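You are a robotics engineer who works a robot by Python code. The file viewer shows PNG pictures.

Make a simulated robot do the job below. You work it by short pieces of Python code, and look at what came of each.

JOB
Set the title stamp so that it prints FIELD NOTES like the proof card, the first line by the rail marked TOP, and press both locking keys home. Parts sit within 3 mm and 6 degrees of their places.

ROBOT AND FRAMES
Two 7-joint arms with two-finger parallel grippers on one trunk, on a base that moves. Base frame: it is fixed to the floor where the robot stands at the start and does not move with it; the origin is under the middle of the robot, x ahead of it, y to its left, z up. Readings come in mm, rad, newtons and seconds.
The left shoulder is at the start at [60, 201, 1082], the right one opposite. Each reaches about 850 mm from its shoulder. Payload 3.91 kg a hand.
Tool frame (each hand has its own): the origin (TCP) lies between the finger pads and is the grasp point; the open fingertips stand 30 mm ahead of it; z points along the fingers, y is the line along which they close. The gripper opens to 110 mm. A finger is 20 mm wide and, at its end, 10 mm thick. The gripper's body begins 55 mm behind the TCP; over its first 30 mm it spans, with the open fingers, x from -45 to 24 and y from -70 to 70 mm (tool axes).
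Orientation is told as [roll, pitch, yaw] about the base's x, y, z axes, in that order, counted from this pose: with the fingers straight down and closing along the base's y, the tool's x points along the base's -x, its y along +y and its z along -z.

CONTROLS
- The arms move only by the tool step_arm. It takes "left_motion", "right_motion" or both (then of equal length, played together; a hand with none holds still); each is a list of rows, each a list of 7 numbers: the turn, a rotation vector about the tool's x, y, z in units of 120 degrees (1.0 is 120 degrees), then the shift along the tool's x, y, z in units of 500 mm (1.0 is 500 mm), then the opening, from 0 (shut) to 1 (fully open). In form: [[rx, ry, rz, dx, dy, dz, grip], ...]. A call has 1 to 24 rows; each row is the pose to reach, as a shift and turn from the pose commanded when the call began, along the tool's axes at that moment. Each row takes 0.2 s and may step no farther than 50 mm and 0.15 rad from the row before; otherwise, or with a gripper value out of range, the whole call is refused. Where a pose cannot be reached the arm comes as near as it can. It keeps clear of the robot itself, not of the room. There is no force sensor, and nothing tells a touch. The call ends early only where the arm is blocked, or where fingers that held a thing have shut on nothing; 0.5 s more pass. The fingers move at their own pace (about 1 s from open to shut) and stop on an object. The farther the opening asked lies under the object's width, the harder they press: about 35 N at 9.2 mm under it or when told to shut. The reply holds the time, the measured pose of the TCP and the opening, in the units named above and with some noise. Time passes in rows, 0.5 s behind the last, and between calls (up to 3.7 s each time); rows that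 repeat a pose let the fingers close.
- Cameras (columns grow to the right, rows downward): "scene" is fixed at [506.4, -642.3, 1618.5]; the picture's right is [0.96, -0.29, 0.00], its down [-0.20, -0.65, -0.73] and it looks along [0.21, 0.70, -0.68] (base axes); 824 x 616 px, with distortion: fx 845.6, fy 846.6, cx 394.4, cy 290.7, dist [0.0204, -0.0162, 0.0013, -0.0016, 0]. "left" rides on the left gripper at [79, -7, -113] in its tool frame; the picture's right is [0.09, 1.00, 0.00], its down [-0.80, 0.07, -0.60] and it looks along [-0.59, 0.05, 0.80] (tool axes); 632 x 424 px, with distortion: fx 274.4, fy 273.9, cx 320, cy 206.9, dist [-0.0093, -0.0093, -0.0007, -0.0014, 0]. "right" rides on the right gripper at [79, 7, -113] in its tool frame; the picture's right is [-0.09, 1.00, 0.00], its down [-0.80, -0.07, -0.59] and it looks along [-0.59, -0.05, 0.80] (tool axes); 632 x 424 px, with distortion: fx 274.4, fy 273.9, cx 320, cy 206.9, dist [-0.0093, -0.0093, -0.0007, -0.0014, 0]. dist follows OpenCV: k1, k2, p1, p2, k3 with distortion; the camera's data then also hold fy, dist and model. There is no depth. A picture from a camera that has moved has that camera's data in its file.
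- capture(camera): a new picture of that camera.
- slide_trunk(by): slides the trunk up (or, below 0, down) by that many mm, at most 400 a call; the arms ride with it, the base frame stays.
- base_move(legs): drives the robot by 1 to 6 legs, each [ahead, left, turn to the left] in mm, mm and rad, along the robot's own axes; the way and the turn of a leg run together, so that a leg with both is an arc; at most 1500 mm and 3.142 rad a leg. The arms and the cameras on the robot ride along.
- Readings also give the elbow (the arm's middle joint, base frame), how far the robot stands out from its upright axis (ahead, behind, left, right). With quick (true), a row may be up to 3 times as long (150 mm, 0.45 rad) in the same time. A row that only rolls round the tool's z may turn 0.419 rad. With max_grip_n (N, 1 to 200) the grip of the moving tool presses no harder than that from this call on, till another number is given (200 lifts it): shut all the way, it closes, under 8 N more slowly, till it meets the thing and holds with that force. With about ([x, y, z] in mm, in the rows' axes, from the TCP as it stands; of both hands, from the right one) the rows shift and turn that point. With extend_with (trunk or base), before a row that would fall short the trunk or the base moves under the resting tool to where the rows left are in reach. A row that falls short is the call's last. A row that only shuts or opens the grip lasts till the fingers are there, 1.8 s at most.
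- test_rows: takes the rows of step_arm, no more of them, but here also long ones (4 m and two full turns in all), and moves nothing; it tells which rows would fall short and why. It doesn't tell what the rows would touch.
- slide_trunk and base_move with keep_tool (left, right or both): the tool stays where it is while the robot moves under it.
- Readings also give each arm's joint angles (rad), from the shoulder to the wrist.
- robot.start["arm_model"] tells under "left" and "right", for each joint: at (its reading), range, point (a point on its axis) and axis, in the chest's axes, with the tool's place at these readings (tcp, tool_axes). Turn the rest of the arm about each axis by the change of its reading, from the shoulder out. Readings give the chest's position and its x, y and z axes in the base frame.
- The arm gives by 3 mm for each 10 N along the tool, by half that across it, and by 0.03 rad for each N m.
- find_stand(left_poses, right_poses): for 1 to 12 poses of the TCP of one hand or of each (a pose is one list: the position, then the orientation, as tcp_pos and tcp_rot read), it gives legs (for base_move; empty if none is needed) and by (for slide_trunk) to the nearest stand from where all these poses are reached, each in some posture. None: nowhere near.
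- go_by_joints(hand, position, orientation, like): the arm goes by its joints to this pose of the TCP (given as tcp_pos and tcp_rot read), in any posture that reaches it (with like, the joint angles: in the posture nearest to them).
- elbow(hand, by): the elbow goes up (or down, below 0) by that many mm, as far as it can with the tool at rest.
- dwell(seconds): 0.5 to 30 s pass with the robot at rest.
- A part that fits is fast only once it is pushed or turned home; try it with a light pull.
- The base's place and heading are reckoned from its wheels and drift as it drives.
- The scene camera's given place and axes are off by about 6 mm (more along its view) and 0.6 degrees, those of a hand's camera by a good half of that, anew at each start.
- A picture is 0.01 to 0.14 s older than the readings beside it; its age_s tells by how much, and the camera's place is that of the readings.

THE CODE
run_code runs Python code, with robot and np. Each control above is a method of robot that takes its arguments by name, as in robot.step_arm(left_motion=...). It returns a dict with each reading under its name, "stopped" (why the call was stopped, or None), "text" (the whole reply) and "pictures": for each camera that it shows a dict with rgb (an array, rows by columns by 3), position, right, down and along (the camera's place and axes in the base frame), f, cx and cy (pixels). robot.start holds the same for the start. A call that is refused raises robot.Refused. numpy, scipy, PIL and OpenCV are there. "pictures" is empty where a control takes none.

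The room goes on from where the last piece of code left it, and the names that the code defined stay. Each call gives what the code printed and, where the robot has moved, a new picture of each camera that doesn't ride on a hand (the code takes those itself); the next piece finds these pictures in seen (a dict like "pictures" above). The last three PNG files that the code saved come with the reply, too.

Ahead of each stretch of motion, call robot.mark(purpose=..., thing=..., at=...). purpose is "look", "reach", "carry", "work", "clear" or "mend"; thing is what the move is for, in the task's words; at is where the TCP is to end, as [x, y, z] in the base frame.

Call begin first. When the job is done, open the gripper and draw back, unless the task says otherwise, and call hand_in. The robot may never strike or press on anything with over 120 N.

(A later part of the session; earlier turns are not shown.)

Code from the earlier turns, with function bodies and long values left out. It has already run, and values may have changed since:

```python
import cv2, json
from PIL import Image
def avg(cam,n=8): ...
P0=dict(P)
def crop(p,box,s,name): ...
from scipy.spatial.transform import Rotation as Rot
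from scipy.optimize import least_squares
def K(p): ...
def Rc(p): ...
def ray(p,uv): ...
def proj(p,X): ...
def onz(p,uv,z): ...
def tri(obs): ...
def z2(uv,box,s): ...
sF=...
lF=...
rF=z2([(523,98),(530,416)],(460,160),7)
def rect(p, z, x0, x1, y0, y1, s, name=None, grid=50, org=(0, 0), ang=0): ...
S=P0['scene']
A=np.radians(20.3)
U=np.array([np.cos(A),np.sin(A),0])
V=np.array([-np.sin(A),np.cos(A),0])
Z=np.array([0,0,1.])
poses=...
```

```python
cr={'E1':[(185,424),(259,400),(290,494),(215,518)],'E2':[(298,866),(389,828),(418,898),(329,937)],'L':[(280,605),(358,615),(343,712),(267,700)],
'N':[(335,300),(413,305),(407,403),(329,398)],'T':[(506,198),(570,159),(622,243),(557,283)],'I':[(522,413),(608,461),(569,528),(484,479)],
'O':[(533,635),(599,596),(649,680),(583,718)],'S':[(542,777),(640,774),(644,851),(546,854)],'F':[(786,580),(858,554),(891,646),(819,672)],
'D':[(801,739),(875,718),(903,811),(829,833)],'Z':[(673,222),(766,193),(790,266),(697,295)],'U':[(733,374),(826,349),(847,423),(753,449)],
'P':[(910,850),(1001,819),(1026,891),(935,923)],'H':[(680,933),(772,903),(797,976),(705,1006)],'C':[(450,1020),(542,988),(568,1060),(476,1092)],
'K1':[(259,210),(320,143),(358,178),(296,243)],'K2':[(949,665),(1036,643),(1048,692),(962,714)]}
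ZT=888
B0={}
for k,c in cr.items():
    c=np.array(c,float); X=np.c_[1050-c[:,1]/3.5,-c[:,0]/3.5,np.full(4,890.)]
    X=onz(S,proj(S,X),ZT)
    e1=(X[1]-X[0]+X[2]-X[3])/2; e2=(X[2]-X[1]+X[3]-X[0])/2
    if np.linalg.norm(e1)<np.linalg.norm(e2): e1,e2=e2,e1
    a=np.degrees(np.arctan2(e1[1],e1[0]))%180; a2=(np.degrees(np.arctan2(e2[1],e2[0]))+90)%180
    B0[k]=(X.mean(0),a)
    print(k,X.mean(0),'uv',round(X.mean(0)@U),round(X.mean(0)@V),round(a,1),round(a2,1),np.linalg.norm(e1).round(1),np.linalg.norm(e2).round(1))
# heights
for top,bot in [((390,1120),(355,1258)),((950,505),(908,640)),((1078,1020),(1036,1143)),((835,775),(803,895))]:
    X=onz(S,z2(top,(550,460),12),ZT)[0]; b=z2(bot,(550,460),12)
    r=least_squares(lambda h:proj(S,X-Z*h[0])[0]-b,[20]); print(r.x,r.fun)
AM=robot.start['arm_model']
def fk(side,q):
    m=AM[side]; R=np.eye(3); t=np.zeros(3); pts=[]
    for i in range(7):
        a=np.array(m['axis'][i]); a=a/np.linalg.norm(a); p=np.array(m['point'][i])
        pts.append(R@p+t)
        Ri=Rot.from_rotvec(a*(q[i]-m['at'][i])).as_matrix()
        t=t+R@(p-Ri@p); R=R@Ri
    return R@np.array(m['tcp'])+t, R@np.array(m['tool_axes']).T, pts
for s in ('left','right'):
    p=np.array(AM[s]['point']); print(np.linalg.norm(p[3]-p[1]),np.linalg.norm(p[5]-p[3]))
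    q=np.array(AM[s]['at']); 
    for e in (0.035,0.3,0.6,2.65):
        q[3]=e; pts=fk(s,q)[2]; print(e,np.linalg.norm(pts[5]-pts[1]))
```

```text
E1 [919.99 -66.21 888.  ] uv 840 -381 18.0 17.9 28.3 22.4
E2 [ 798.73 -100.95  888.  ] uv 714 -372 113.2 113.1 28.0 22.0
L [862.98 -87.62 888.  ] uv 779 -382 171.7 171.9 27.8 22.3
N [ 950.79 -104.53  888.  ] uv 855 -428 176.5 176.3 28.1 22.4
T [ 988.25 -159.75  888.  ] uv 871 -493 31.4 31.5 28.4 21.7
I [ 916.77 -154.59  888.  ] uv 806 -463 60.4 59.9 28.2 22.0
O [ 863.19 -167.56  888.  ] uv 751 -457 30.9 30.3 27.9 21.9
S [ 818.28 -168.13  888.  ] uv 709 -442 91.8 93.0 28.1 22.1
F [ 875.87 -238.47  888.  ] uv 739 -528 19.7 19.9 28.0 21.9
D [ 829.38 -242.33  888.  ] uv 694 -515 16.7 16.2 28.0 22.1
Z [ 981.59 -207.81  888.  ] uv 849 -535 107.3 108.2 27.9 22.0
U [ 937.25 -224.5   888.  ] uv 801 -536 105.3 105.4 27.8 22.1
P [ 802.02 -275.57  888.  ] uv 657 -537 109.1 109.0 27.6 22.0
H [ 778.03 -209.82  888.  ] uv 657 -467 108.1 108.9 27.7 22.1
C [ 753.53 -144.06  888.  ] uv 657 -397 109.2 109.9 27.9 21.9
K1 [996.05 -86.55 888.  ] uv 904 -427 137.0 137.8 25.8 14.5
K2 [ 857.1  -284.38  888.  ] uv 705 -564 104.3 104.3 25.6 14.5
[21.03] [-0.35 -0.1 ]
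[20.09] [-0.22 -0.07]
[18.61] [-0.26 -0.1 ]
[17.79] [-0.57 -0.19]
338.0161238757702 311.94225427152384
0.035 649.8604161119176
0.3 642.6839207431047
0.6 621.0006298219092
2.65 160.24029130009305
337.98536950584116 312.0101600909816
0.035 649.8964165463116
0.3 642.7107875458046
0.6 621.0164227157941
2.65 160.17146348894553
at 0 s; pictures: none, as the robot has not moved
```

```python
th=A+np.radians(30); tgt=170*U-240*V
Vm=np.array([[np.sin(th),-(1-np.cos(th))],[1-np.cos(th),np.sin(th)]])/th
leg=np.linalg.solve(Vm,tgt[:2]); print(tgt,leg,th)
end=tgt+Rot.from_euler('z',th).apply([413,-167,1185])
robot.mark(purpose='reach',thing='letter F in the tray',at=end.round(0).tolist())
r=robot.base_move(legs=[[float(leg[0]),float(leg[1]),float(th)]])
print(r['text']); last=r
P1={c:avg(c) for c in ('left','right','scene')}
for c in ('left','right'): crop(P1[c],(0,0,632,424),2,c+'.png')
```

```text
[ 242.71 -166.11    0.  ] [ 154.   -261.84] 0.8779006137531478
clock: 3.0
left_tcp_pos: [390.1, 258.4, 1203.9]
left_tcp_rot: [0.001, 0.002, 0.86]
left_opening: 110.0
left_joint angles: [-0.447, 0.222, -0.058, 1.463, -0.311, 1.595, 0.405]
left_elbow: [106.6, 120.4, 1402.7]
right_tcp_pos: [636.3, 40.6, 1184.4]
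right_tcp_rot: [-0.001, 0.002, 0.856]
right_opening: 109.9
right_joint angles: [-0.192, 0.215, 0.223, 1.527, -0.367, 1.553, 0.449]
right_elbow: [550.8, -261.0, 1397.0]
trunk travel left (down, up): [-526.0, 64.0]
robot x, y, heading: [243.9, -162.9, 0.862]
stands out: [465.0, 287.0, 357.0, 376.0]
chest position: [240.6, -160.6, 1081.8]
chest axes: [[0.6537, 0.7568, -0.0016], [-0.7568, 0.6537, 0.0001], [0.0011, 0.0011, 1.0]]
at 3 s; pictures: scene, left.png, right.png
```

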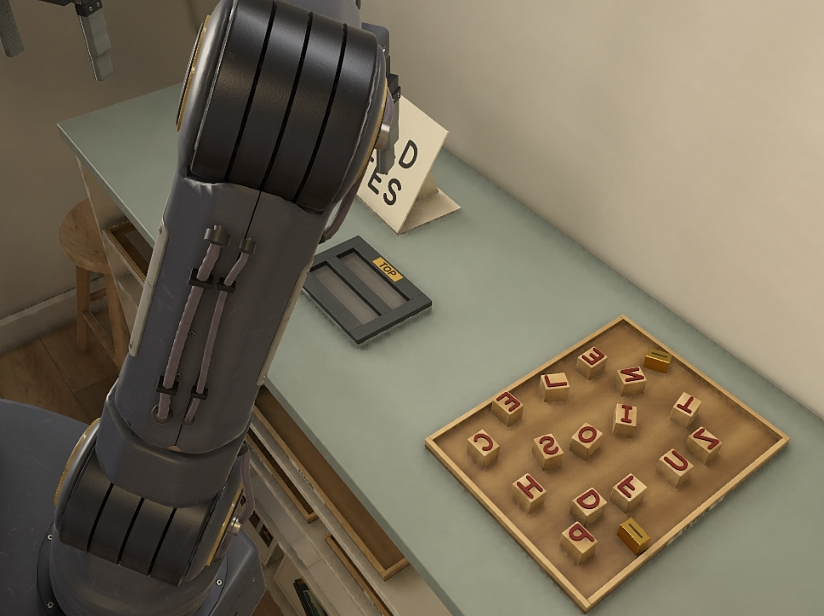

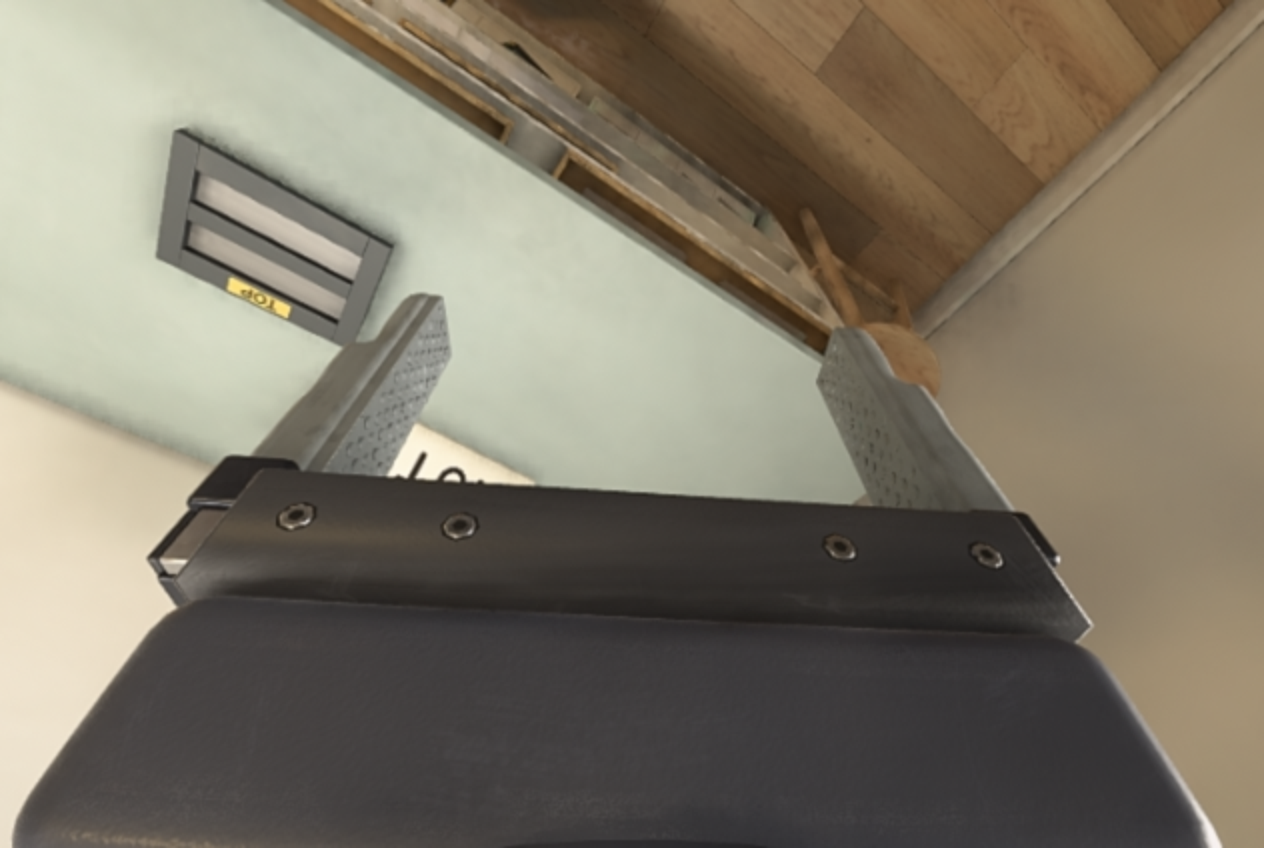

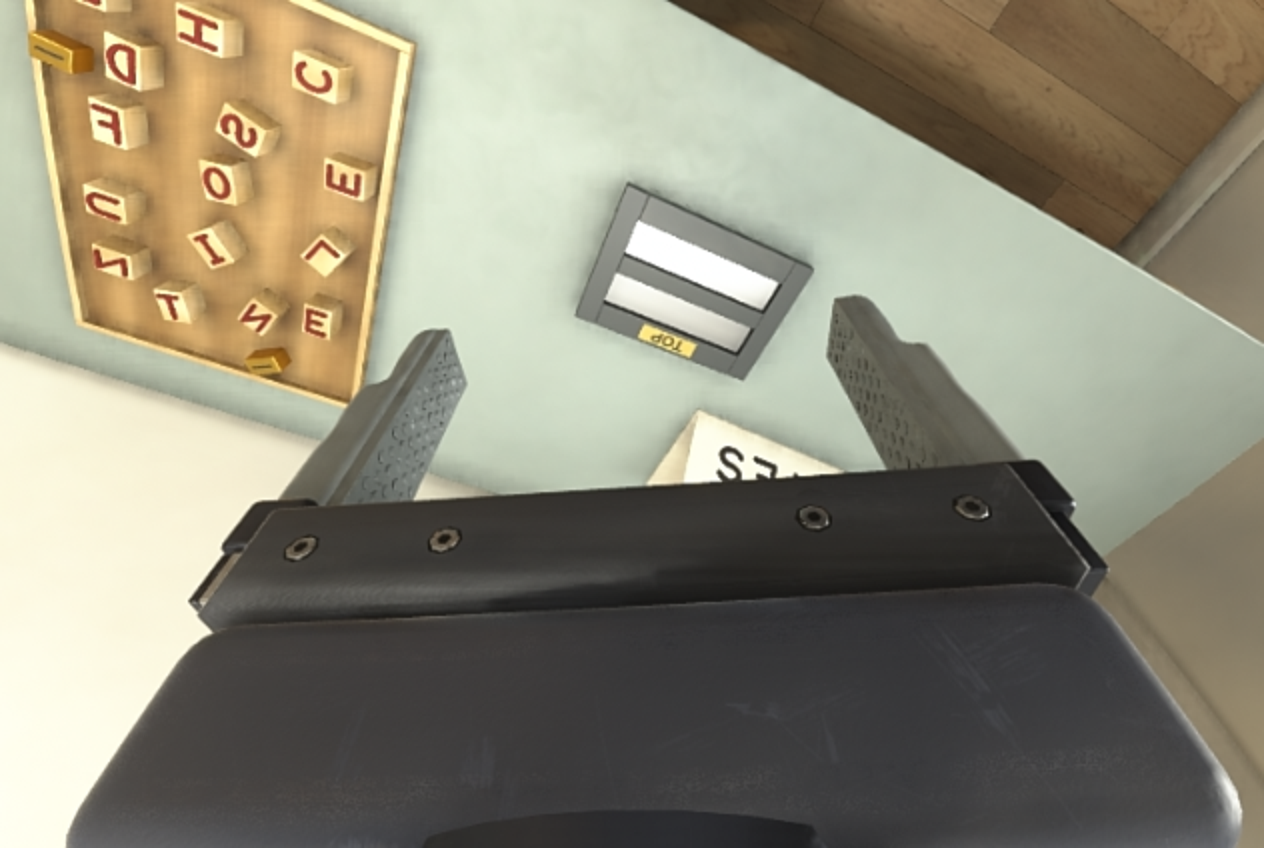

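```python
rr=[robot.capture(camera='right') for i in range(10)]
print(rr[0].keys())
for r in rr[:6]:
    p=r['pictures']['right']; print(p['position'],p['along']*100,p['right']*100,r.get('right_tcp_pos'))
print(np.abs(rr[0]['pictures']['right']['rgb'].astype(int)-rr[1]['pictures']['right']['rgb']).mean())
a=rect(P1['right'],874,625,775,-200,0,4,None,25,ang=A)
b=rect(P1['left'],874,625,775,-200,0,4,None,25,ang=A)
c=rect(P0['scene'],874,625,775,-200,0,4,None,25,ang=A)
d=rect(P0['left'],874,625,775,-200,0,4,None,25,ang=A)
Image.fromarray(np.vstack([np.hstack([a,b]),np.hstack([c,d])])).save('a.png')
a=rect(P1['right'],888,620,940,-600,-340,3,None,50,ang=A)
c=rect(P0['scene'],888,620,940,-600,-340,3,None,50,ang=A)
Image.fromarray(np.hstack([a,c])).save('b.png')
```

```text
dict_keys(['stopped', 'text', 'taken', 'pictures'])
[ 580.5  -13.5 1298.8] [ 42.62  41.26 -80.5 ] [-69.6   71.81  -0.04] None
[ 580.5  -13.5 1298.8] [ 42.62  41.26 -80.5 ] [-69.6   71.81  -0.04] None
[ 580.5  -13.5 1298.8] [ 42.62  41.26 -80.5 ] [-69.6   71.81  -0.04] None
[ 580.5  -13.5 1298.8] [ 42.62  41.26 -80.5 ] [-69.6   71.81  -0.04] None
[ 580.5  -13.5 1298.8] [ 42.62  41.26 -80.5 ] [-69.6   71.81  -0.04] None
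[ 580.5  -13.5 1298.8] [ 42.62  41.26 -80.5 ] [-69.6   71.81  -0.04] None
9.287733361197358
at 3 s; pictures: a.png, b.png
```

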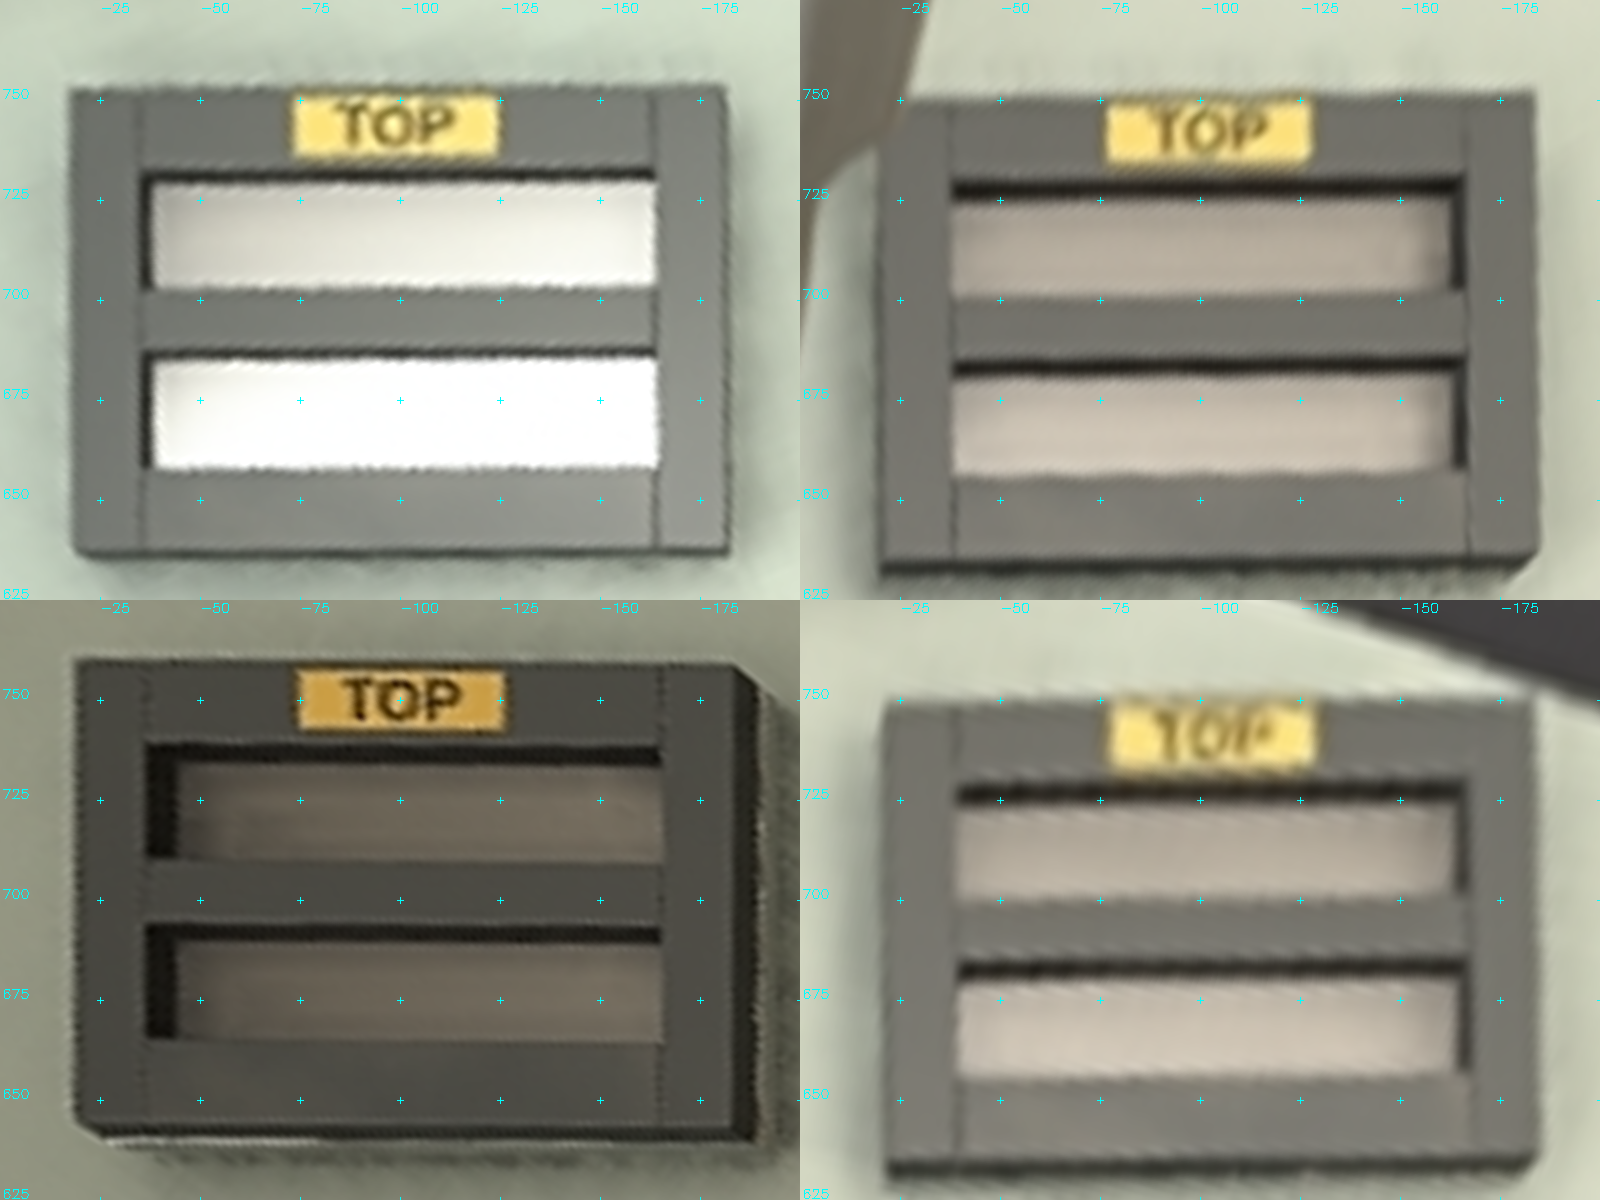

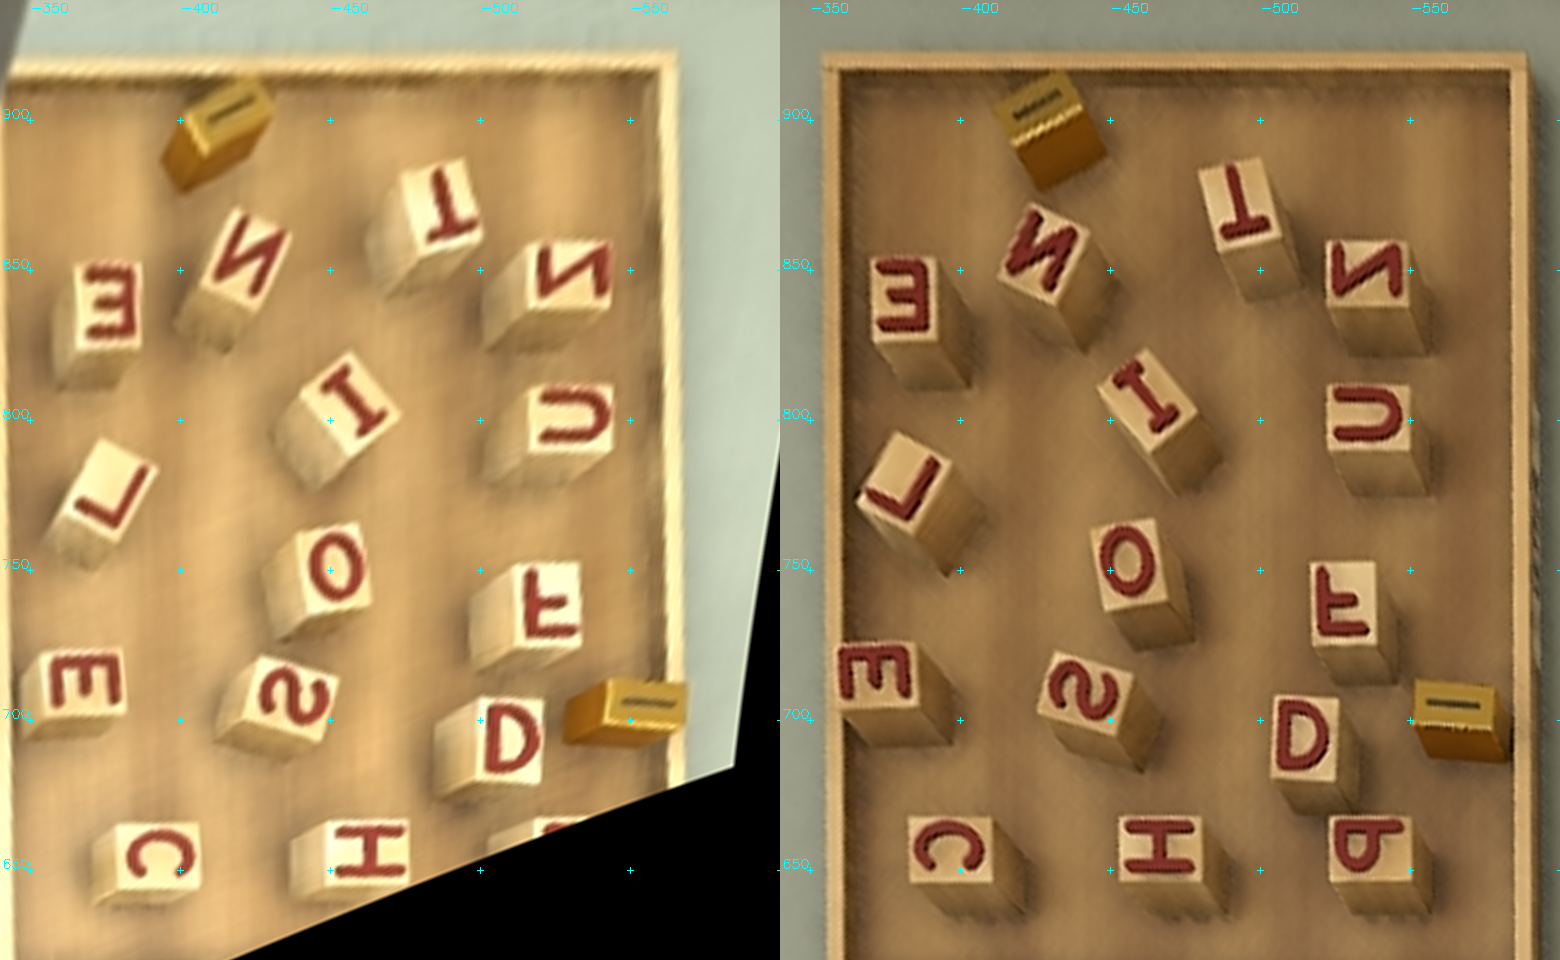

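```python
R0=np.diag([-1.,1,-1])
def Rt(rpy): return Rot.from_euler('xyz',rpy).as_matrix()@R0
def W(u,v,z): return u*U+v*V+z*Z
def uvz(X): X=np.array(X); return np.array([X@U,X@V,X[2]])
st={'p':np.array(last['right_tcp_pos'],float),'rpy':np.array([0,0,0.859]),'g':110.}
LOG=[]
def rows_of(poses):
    Rn=Rt(st['rpy']); out=[]
    for p,rpy,g in poses:
        rv=Rot.from_matrix(Rn.T@Rt(rpy)).as_rotvec()
        dy=rpy[2]-st['rpy'][2]
        if abs(dy)>np.pi-0.02 and rv[2]*dy>0:
            n=np.linalg.norm(rv); rv=rv/n*(n-2*np.pi)
        out.append([float(x) for x in np.r_[rv/np.radians(120),Rn.T@(p-st['p'])/500,np.clip(g/110,0,1)]])
    return out
def play(poses,test=False,**kw):
    global last
    rows=rows_of(poses)
    if test: return robot.test_rows(right_motion=rows)['text']
    r=robot.step_arm(right_motion=rows,**kw); last=r
    st['p'],st['rpy'],st['g']=np.array(poses[-1][0],float),np.array(poses[-1][1],float),poses[-1][2]
    print('t',r['clock'],'n',len(rows),'stopped',r['stopped'],'meas-cmd',np.array(r['right_tcp_pos'])-st['p'],(((np.array(r['right_tcp_rot'])-st['rpy'])+np.pi)%(2*np.pi)-np.pi)*1000,'open',r['right_opening'],'q',r['right_joint angles'])
    if r['stopped']: print(r['text'])
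    return r
def prof(n,ramp=3):
    v=np.minimum(np.minimum(np.arange(1,n+1),np.arange(n,0,-1))/ramp,1.); return np.cumsum(v)/v.sum()
def line(p,yaw=None,g=None,step=40,dr=0.14,ramp=2,frm=None,rp=None):
    p0,r0,g0=frm if frm else (st['p'],st['rpy'],st['g'])
    r1=np.array(r0,float)
    if yaw is not None: r1[2]=yaw
    if rp is not None: r1[:2]=rp
    g=g0 if g is None else g; p=np.array(p,float)
    for n in range(1,60):
        s=prof(n,ramp); m=np.diff(np.r_[0,s]).max()
        if m*np.linalg.norm(p-p0)<=step and m*np.linalg.norm(r1-r0)<=dr: break
    return [(p0+(p-p0)*t,r0+(r1-r0)*t,g0+(g-g0)*t) for t in s]
def snap(name,n=8,show=None):
    p=avg('right',n); p['name']=name; p['tcp']=np.array(last['right_tcp_pos']); p['rot']=np.array(last['right_tcp_rot']); p['open']=last['right_opening']
    p['cp']=st['p'].copy(); p['crpy']=st['rpy'].copy(); LOG.append(p)
    print(len(LOG)-1,name,'cam in tool(meas)',Rt(p['rot']).T@(p['position']-p['tcp']),'(cmd)',Rt(p['crpy']).T@(p['position']-p['cp']))
    if show: crop(p,(0,0,632,300),2,show)
    return p
snap('start')
Fp=B0['F'][0]+6*V; yF=np.radians(-70.2)
hov=Fp+Z*62
mid=st['p']+(hov-st['p'])*0.62; 
robot.mark(purpose='reach',thing='letter F',at=(Fp+20*Z).round(0).tolist())
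ps=line(mid,st['rpy'][2]+(yF-st['rpy'][2])*0.5,75)
print(play(ps+line(hov,yF,36,frm=ps[-1]),test=True))
play(ps); snap('mid',show='a.png')
```

```text
0 start cam in tool(meas) [  77.66    6.57 -114.25] (cmd) [  77.41    6.91 -114.4 ]
every row is in reach
t 6.0 n 9 stopped None meas-cmd [-2.54  0.13  2.33] [-2.    3.   -1.89] open 74.1 q [0.208, 0.15, -0.164, 1.798, -0.342, 1.093, 0.819]
1 mid cam in tool(meas) [  77.3     7.65 -112.18] (cmd) [  79.47    7.69 -114.73]
at 6 s; pictures: scene, a.png
```

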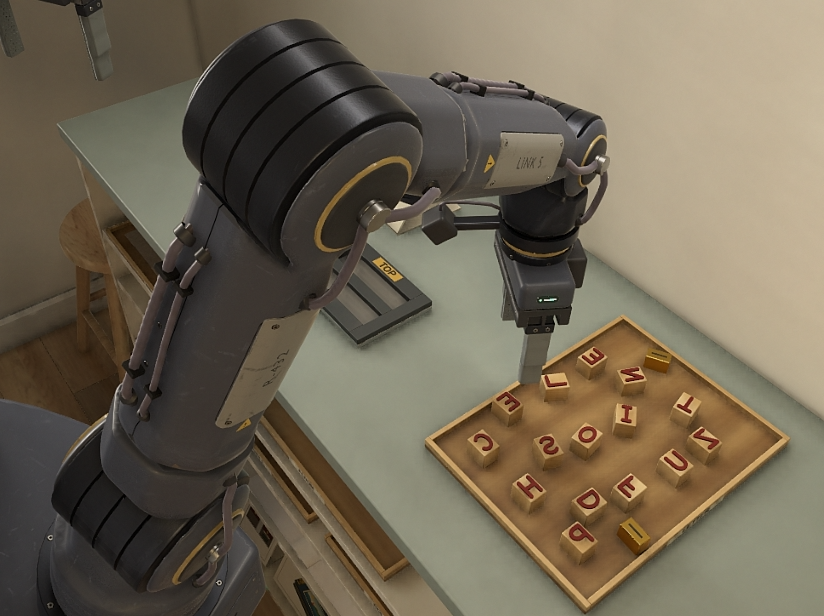

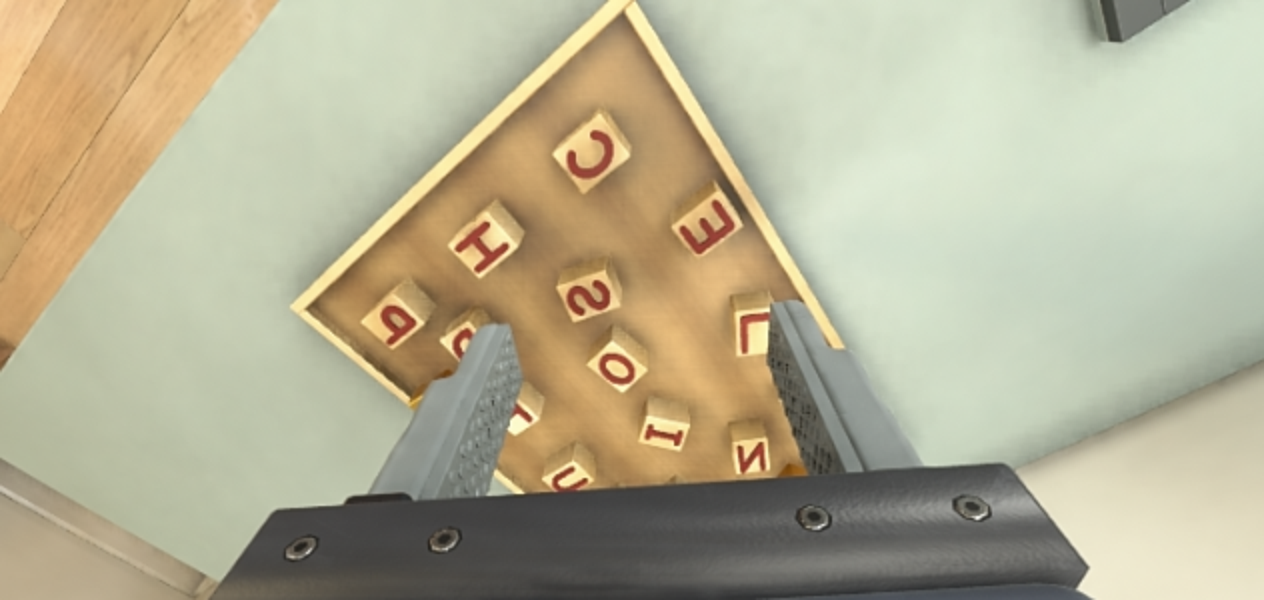

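```python
play(line(hov-Z*4,yF,37)); p=snap('hovF',show='a.png')
crop(p,(240,90,420,230),7,'b.png')
```

```text
t 8.3 n 9 stopped None meas-cmd [-1.39 -1.36  0.6 ] [-2.    1.   -3.78] open 36.8 q [0.449, 0.41, -0.405, 1.634, -0.108, 0.874, 1.342]
2 hovF cam in tool(meas) [  77.65    6.77 -112.64] (cmd) [  76.7     5.52 -113.3 ]
at 8 s; pictures: scene, a.png, b.png
```

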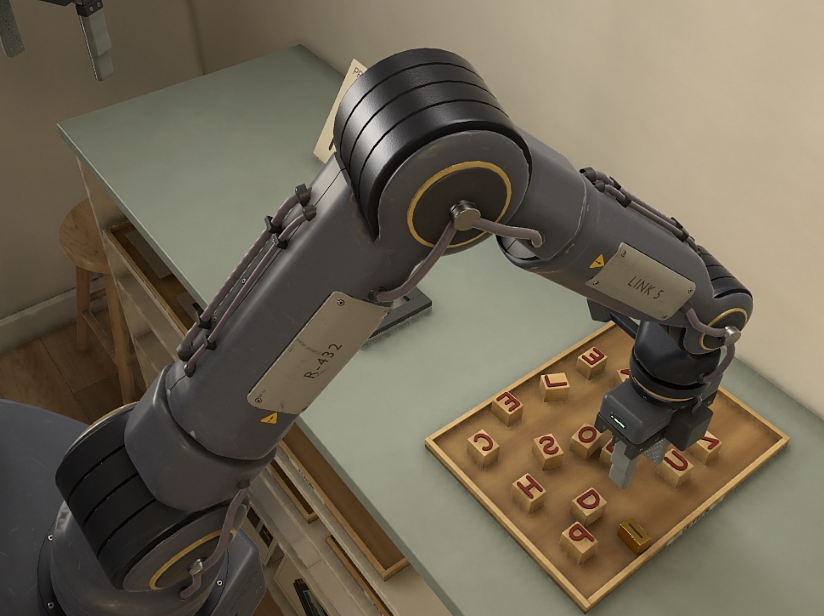

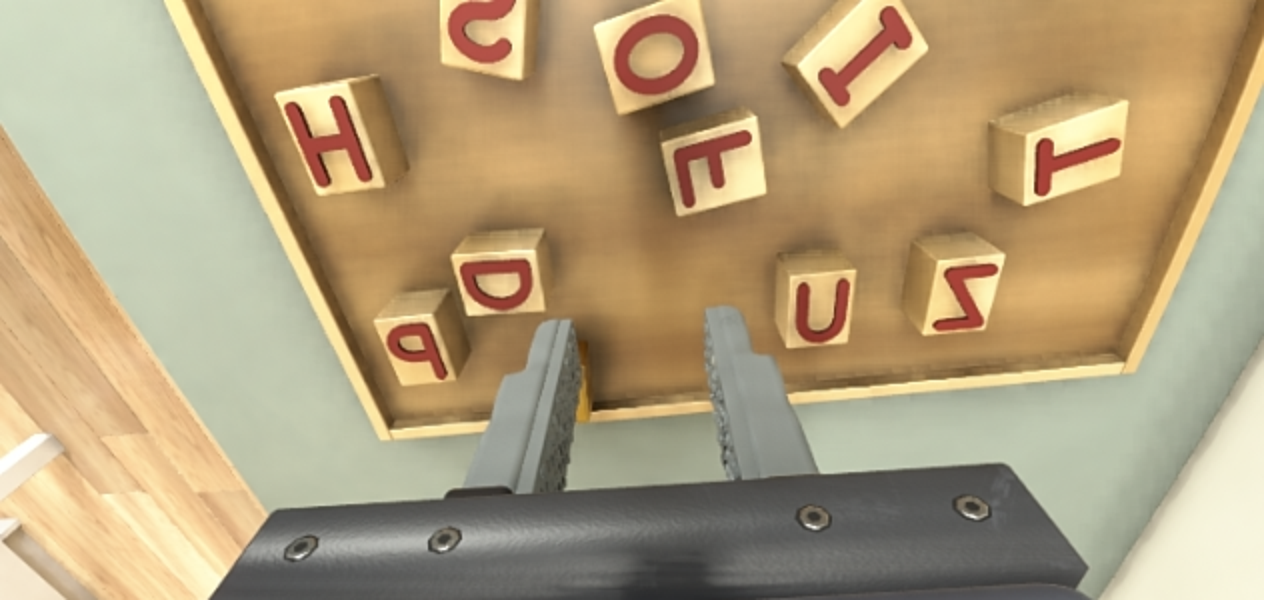

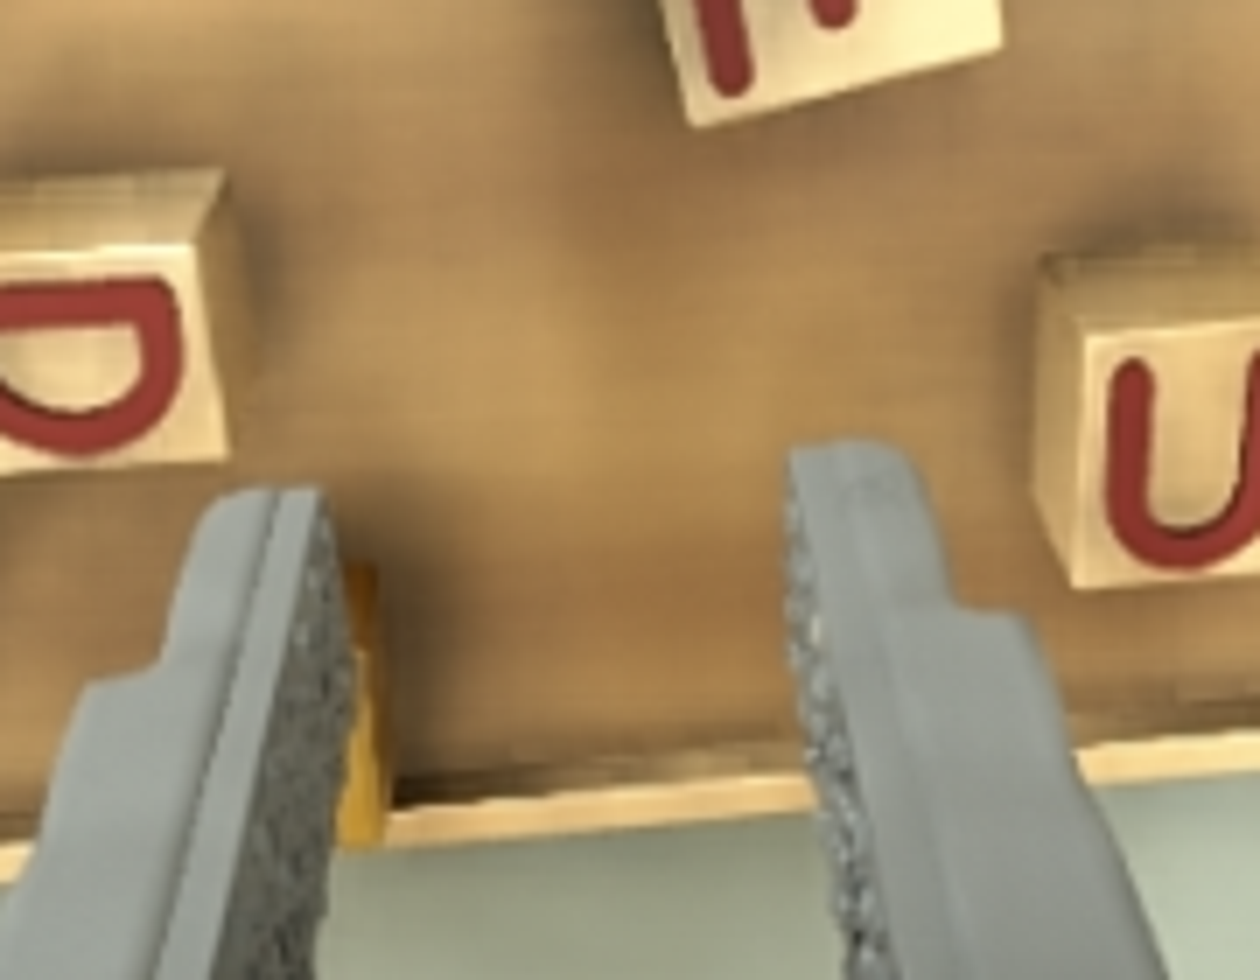

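```python
a=rect(LOG[2],888,620,940,-600,-340,3,None,50,ang=A)
c=rect(LOG[1],888,620,940,-600,-340,3,None,50,ang=A)
Image.fromarray(np.hstack([a,c])).save('b.png')
for p in LOG:
    print(Rc(p)@Rt(p['crpy']))
crop(avg('scene'),(540,380,740,580),6,'a.png')
```

```text
[[-0.09  1.    0.  ]
 [-0.8  -0.07 -0.59]
 [-0.59 -0.05  0.81]]
[[-0.09  1.    0.01]
 [-0.8  -0.07 -0.59]
 [-0.59 -0.06  0.81]]
[[-0.09  1.    0.  ]
 [-0.8  -0.07 -0.6 ]
 [-0.59 -0.05  0.8 ]]
at 8 s; pictures: b.png, a.png
```

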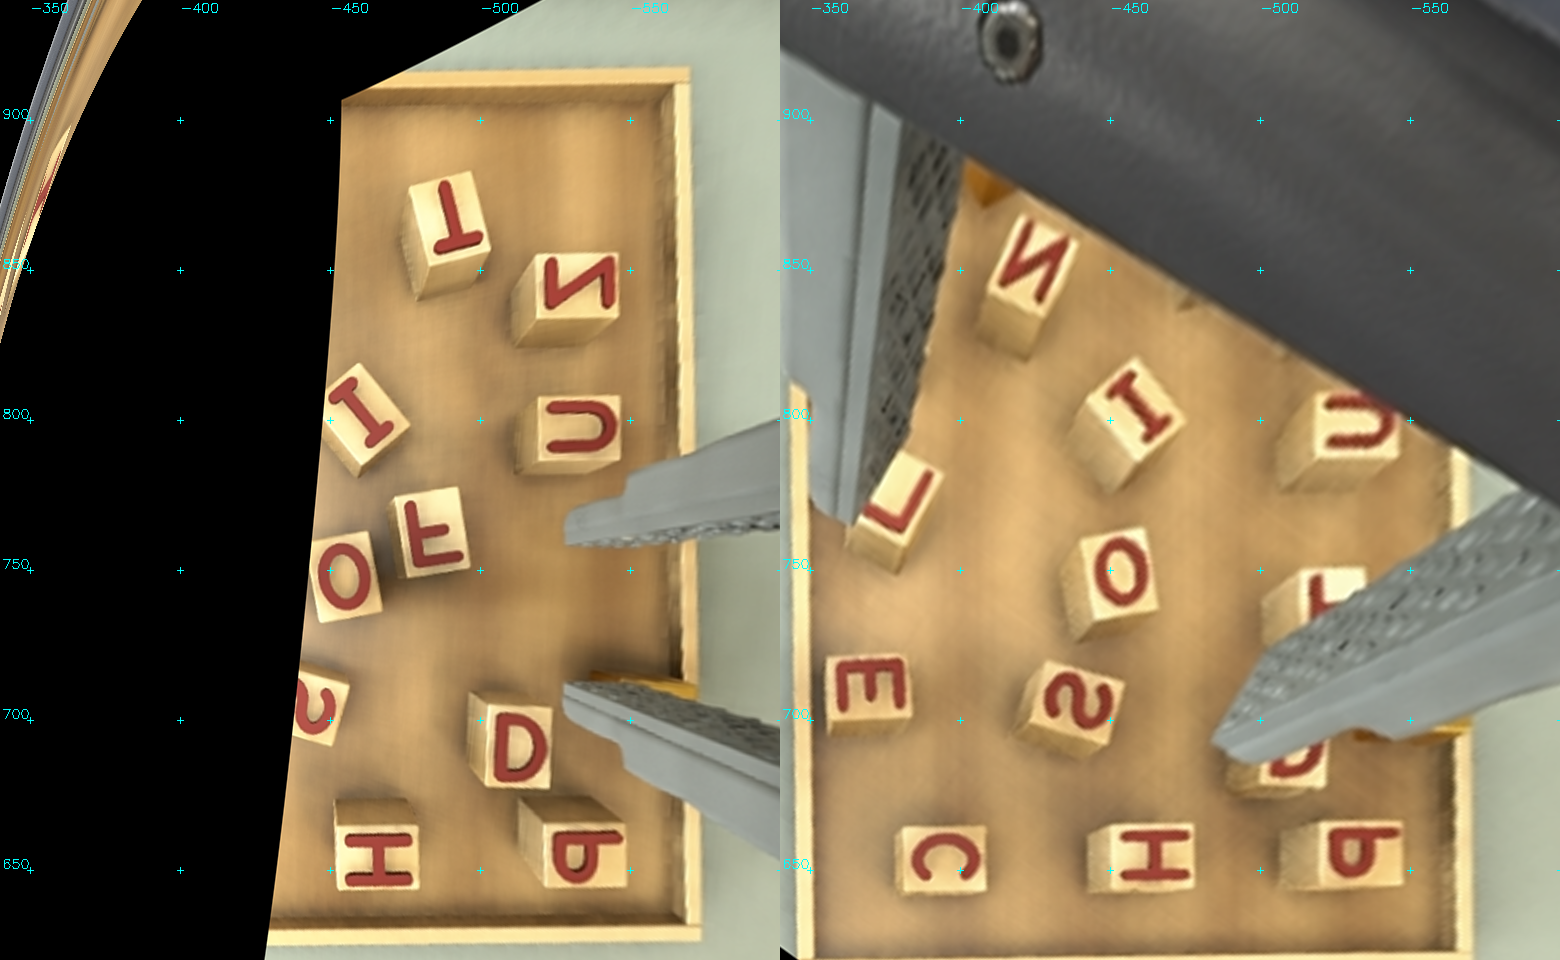

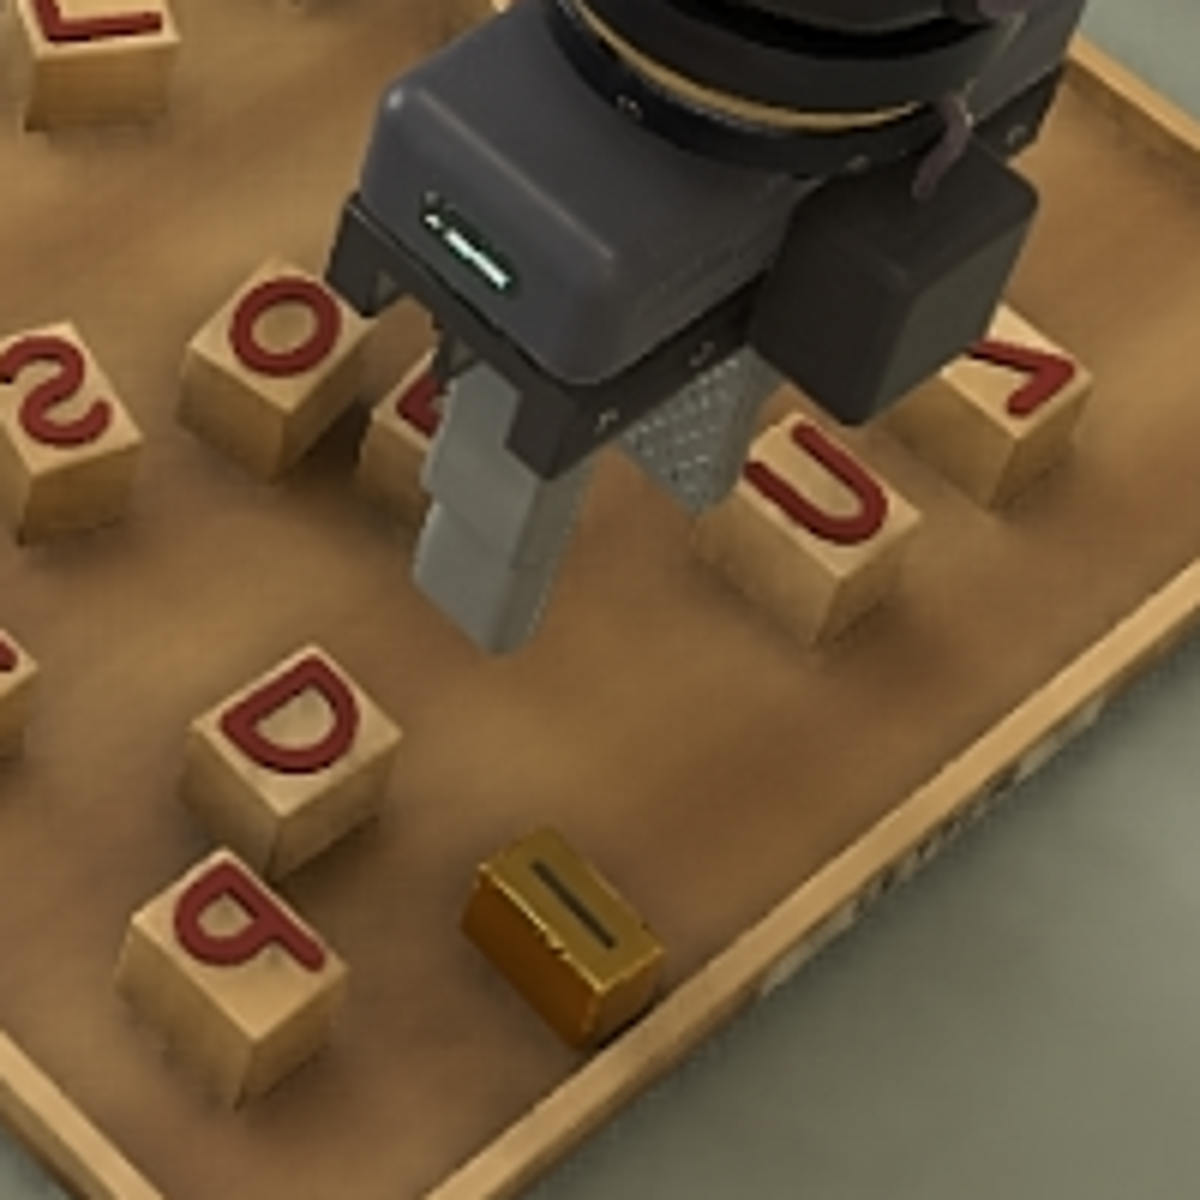

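```python
from scipy.ndimage import map_coordinates, gaussian_filter1d
HE=np.zeros(6)
def corr(p,he=None,d=None):
    he=HE if he is None else he
    R=Rc(p); q=dict(p); q['position']=p['position']+R.T@he[:3]
    R2=Rot.from_rotvec(he[3:]/1000).as_matrix().T@R
    if d is not None:
        q['position']=q['position']+d[:3]; R2=R2@Rot.from_rotvec(d[3:]/1000).as_matrix().T
    q['right'],q['down'],q['along']=R2; return q
def lum(p):
    if 'lum' not in p: p['lum']=p['rgb'].astype(float)@np.array([.3,.5,.2])
    return p['lum']
def o2w(o,pts):
    # o=(u,v,z,ang rel. to U, rad)
    pts=np.array(pts,float).reshape(-1,3); c,s=np.cos(o[3]+A),np.sin(o[3]+A)
    return W(*o[:3])+np.c_[c*pts[:,0]-s*pts[:,1],s*pts[:,0]+c*pts[:,1],pts[:,2]]
def find_edge(q,img,Xa,Xb,Xout,pol,n=8,rng=2.5,thr=8,lo=.12,hi=.88):
    # pol=-1: gets darker toward Xout
    t=np.linspace(lo,hi,n); X=Xa+(Xb-Xa)*t[:,None]; uv=proj(q,X)
    tg=proj(q,X+(Xb-Xa)*.01)-uv; tg/=np.linalg.norm(tg,axis=1)[:,None]; nr=np.c_[-tg[:,1],tg[:,0]]
    sg=np.sign(((proj(q,X+Xout)-uv)*nr).sum(1)); nr*=sg[:,None]
    ss=np.arange(-rng-1.5,rng+1.51,.1); out=[]
    for i in range(n):
        if not(4<uv[i,0]<img.shape[1]-5 and 4<uv[i,1]<img.shape[0]-5): continue
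        if 'mask' in q and q['mask'][int(uv[i,1]),int(uv[i,0])]: continue
        pr=0
        for o in (-.7,0,.7):
            xy=uv[i]+ss[:,None]*nr[i]+o*tg[i]; pr=pr+map_coordinates(img,[xy[:,1],xy[:,0]],order=1)/3
        g=pol*gaussian_filter1d(pr,5,order=1)*10; g[:15]=-1e9; g[-15:]=-1e9
        j=g.argmax()
        if g[j]>thr and 15<j<len(ss)-16: out.append((t[i],uv[i]+ss[j]*nr[i],nr[i],g[j]))
    return out
CT=np.array([77.5,7,-113.]); RCT=np.mean([Rc(p)@Rt(p['rot']) for p in LOG],0); u_,s_,v_=np.linalg.svd(RCT); RCT=u_@v_
def toolpose(p):
    R=Rc(p).T@RCT; return p['position']-R@CT,R
def addmask(p):
    t,R=toolpose(p); m=np.zeros(p['rgb'].shape[:2],np.uint8); q=corr(p)
    for s in (-1,1):
        for (th_,z0,z1) in ((10,-55,30),(17,-55,8),(20,-55,-10)):
            pts=np.array([[x,s*(p['open']/2+y),z] for x in(-11,11) for y in(0,th_) for z in(z0,z1)])
            cv2.fillConvexPoly(m,cv2.convexHull(proj(q,t+pts@R.T).round().astype(np.int32)),1)
    cv2.fillConvexPoly(m,np.array([[90,256],[545,225],[632,424],[0,424]],np.int32),1)
    p['mask']=cv2.dilate(m,np.ones((7,7),np.uint8))
def rect_edges(a,b,z=0,pol=-1,cx=0):
    c=np.array([[cx+a/2,b/2,z],[cx-a/2,b/2,z],[cx-a/2,-b/2,z],[cx+a/2,-b/2,z]]); no=[[0,1,0],[-1,0,0],[0,-1,0],[1,0,0]]
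    return [(c[i],c[(i+1)%4],np.array(no[i],float),pol) for i in range(4)]
def measure(q,img,o,edges,**kw):
    M=[]
    for ei,(a,b,no,pol) in enumerate(edges):
        Xa,Xb,Xo=o2w(o,[a,b,a+no])
        for t,uv,nr,g in find_edge(q,img,Xa,Xb,Xo-Xa,pol,**kw): M.append(np.r_[a+(b-a)*t,uv,nr,ei,t])
    return np.array(M).reshape(-1,9)
def resid(q,o,M,sc=(1,1,1)): return ((proj(q,o2w(o,M[:,:3]*sc))-M[:,3:5])*M[:,5:7]).sum(1)
BE=rect_edges(28,22)
def coarse(q,img,o,edges,R=7,angs=(-3,0,3)):
    best=None; pts=[];outs=[];pols=[]
    for a,b,no,pol in edges:
        for t in np.linspace(.1,.9,9): pts.append(a+(b-a)*t); outs.append(no); pols.append(pol)
    pts=np.array(pts);outs=np.array(outs);pols=np.array(pols)
    k=np.linalg.norm(W(*o[:3])-q['position'])/q['f']*.8
    g=np.arange(-R,R+.1,.5); D=np.array([a*U+b*V for a in g for b in g])
    for da in angs:
        o2=np.array(o,float); o2[3]+=np.radians(da)
        v=[]
        for s in(1,-1):
            uv=proj(q,(o2w(o2,pts+s*k*outs)[None]+D[:,None]).reshape(-1,3)); v.append(map_coordinates(img,[uv[:,1],uv[:,0]],order=1,mode='nearest').reshape(len(D),-1))
        w=1-map_coordinates(q['mask'],[uv[:,1],uv[:,0]],order=0,cval=1).reshape(len(D),-1) if 'mask' in q else 1
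        sc=(np.clip((v[0]-v[1])*pols,-30,30)*w).sum(1); j=sc.argmax()
        if best is None or sc[j]>best[0]: best=(sc[j],o2+np.r_[D[j]@U,D[j]@V,0,0])
    return best[1]
def fitobj(p,o,edges=BE,R=6,freez=False,q=None,angs=(-3,0,3)):
    img=lum(p); q=corr(p) if q is None else q
    o=coarse(q,img,o,edges,R,angs) if R else np.array(o,float)
    idx=[0,1,2,3] if freez else [0,1,3]
    for it in range(2):
        M=measure(q,img,o,edges,rng=1.8)
        if len(M)<8: return o,M,9
        def f(x): o2=o.copy(); o2[idx]=x; return resid(q,o2,M)
        r=least_squares(f,o[idx],loss='soft_l1',f_scale=.3); o=o.copy(); o[idx]=r.x
    return o,M,np.sqrt(np.mean(r.fun**2))
UP={'E1':18,'E2':113,'L':-8.2,'N':-3.6,'T':211.4,'I':60.1,'O':30.6,'S':92.4,'F':199.8,'D':196.5,'Z':107.7,'U':105.3,'P':109,'H':108.5,'C':109.5,'K1':137.4,'K2':104.3}
OB={k:np.r_[uvz(B0[k][0])+[-2,5,0],np.radians(UP[k])-A] for k in UP}
for p in LOG: addmask(p)
OBS=[]
for i,p in enumerate(LOG):
    for k in OB:
        if k[0]=='K' or (k=='F' and i==2): continue
        if (W(*OB[k][:3])-p['position'])@p['along']<60: continue
        o,M,e=fitobj(p,OB[k])
        if len(M)>=22: print(i,k,o[:3],np.degrees(o[3]).round(1),len(M),round(e,2)); OBS.append((i,k,M))
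```

```text
0 E2 [ 712.61 -367.88  888.  ] 93.6 32 0.23
0 L [ 776.49 -376.33  888.  ] -28.9 32 0.25
0 N [ 853.17 -421.98  888.  ] -24.5 29 0.38
0 T [ 870.75 -487.02  888.  ] 194.1 31 0.25
0 I [ 805.24 -456.8   888.  ] 39.5 32 0.12
0 O [ 750.32 -451.12  888.  ] 9.5 30 0.22
0 S [ 707.3  -436.91  888.  ] 73.4 32 0.17
0 F [ 738.21 -522.49  888.  ] 181.9 32 0.23
0 D [ 693.24 -509.96  888.  ] 178.0 32 0.22
0 Z [ 848.04 -523.31  888.  ] 93.1 26 0.28
0 U [ 800.36 -530.36  888.  ] 90.5 30 0.35
0 H [ 655.8 -462.4  888. ] 90.9 28 0.16
0 C [ 654.62 -392.82  888.  ] 91.0 32 0.13
1 E2 [ 711.14 -369.43  888.  ] 92.6 31 0.25
1 N [ 851.09 -424.26  888.  ] -24.4 23 0.17
1 I [ 803.39 -458.78  888.  ] 39.9 32 0.13
1 O [ 748.72 -453.17  888.  ] 10.0 32 0.2
1 S [ 705.84 -438.96  888.  ] 74.0 32 0.26
1 P [ 655.4  -533.59  888.  ] 90.9 32 0.24
1 H [ 654.31 -464.18  888.  ] 90.9 32 0.27
1 C [ 653.51 -394.85  888.  ] 90.4 32 0.27
2 T [ 867.11 -490.02  888.  ] 194.4 32 0.36
2 I [ 802.08 -459.87  888.  ] 39.6 25 0.69
2 O [ 747.67 -454.56  888.  ] 11.3 26 0.49
2 D [ 691.02 -512.9   888.  ] 178.0 31 0.44
2 Z [ 844.8 -532.5  888. ] 91.0 32 0.24
2 U [ 797.13 -533.18  888.  ] 90.4 28 0.31
2 P [ 654.87 -535.03  888.  ] 90.8 32 0.31
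2 H [ 654.07 -465.73  888.  ] 91.5 32 0.37
at 8 s; pictures: none, as the robot has not moved
```

```python
OBS=[o for o in OBS if not(o[0]==0 and o[1]=='Z')]
def bundle(OBS,sp=.3,sr=1.,verbose=True):
    global HE,ZT
    ks=sorted({k for _,k,_ in OBS}); ims=sorted({i for i,_,_ in OBS})
    x0=np.r_[HE,ZT,0,np.concatenate([OB[k][[0,1,3]]*[1,1,50] for k in ks]),np.zeros(6*len(ims))]
    def un(x):
        ob={k:np.array([x[8+3*j],x[9+3*j],x[6],x[10+3*j]/50]) for j,k in enumerate(ks)}
        return ob,x[8+3*len(ks):].reshape(-1,6)
    def f(x):
        ob,d=un(x); q={i:corr(LOG[i],x[:6],d[j]) for j,i in enumerate(ims)}
        r=np.concatenate([resid(q[i],ob[k],M)+x[7] for i,k,M in OBS])/.3
        r=np.sign(r)*np.sqrt(2*(np.sqrt(1+r*r)-1))*.6
        return np.r_[r,x[:3]/3,x[3:6]/6,(d[:,:3]/sp).ravel(),(d[:,3:]/sr).ravel()]
    r=least_squares(f,x0); ob,d=un(r.x); sd=np.sqrt(np.diag(np.linalg.inv(r.jac.T@r.jac)))
    print('HE',r.x[:6],'+-',sd[:6],'ZT',r.x[6:8],sd[6:8],'rms',np.sqrt(np.mean(r.fun**2))); print(d)
    return r.x[:6],r.x[6],ob
he,zt,ob=bundle(OBS)
HE=he; ZT=zt; OB.update(ob)
for k in OB: OB[k][2]=ZT
print('cam true in tool',CT+RCT.T@HE[:3])
p=LOG[2]
o,M,e=fitobj(p,np.array([763,-484,ZT,np.radians(188)])); print(o[:3],np.degrees(o[3]),len(M),e)
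def draw(p,segs,box,s,name=None,q=None):
    q=corr(p) if q is None else q
    im=np.array(Image.fromarray(p['rgb']).crop(box).resize(((box[2]-box[0])*s,(box[3]-box[1])*s),Image.BICUBIC))
    for a,b,col in segs:
        uv=(proj(q,[a,b])-box[:2]+.5)*s-.5
        cv2.line(im,tuple(int(v) for v in (uv[0]*16).round()),tuple(int(v) for v in (uv[1]*16).round()),col,1,cv2.LINE_AA,4)
    if name: Image.fromarray(im).save(name)
    return im
def osegs(o,edges,col=(0,0,255)): return [(*o2w(o,[a,b]),col) for a,b,_,_ in edges]
def fsegs(p,op=None):
    t,R=toolpose(p); sg=[]; op=p['open'] if op is None else op
    for s in(-1,1):
        y=s*op/2
        for a,b in [((10,y,30),(10,y,-20)),((-10,y,30),(-10,y,-20)),((10,y,30),(-10,y,30)),((10,y,30),(10,y+s*10,30))]: sg.append((t+R@a,t+R@b,(255,0,255)))
    return sg
draw(p,fsegs(p)+osegs(o,BE)+sum([osegs(OB[k],BE)+osegs(OB[k],rect_edges(28,22,-22),(0,160,0)) for k in 'DU'],[]),(210,40,450,250),6,'a.png')
draw(LOG[0],fsegs(LOG[0]),(150,130,500,260),4,'b.png')
```

```text
HE [ 2.07 -0.93 -0.56  0.67 -3.85  2.6 ] +- [0.65 1.88 2.45 1.52 2.28 3.07] ZT [883.83   0.16] [3.05 0.03] rms 0.3848817540811975
[[-0.06  0.15  0.06  0.44 -0.05 -0.14]
 [-0.06 -0.27  0.11 -0.96  0.08  0.24]
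 [ 0.12  0.12 -0.16  0.68 -0.46 -0.22]]
cam true in tool [  78.39    9.15 -112.9 ]
[ 764.69 -484.14  883.83] 188.8640548146441 32 0.15301948418771272
at 8 s; pictures: a.png, b.png
```

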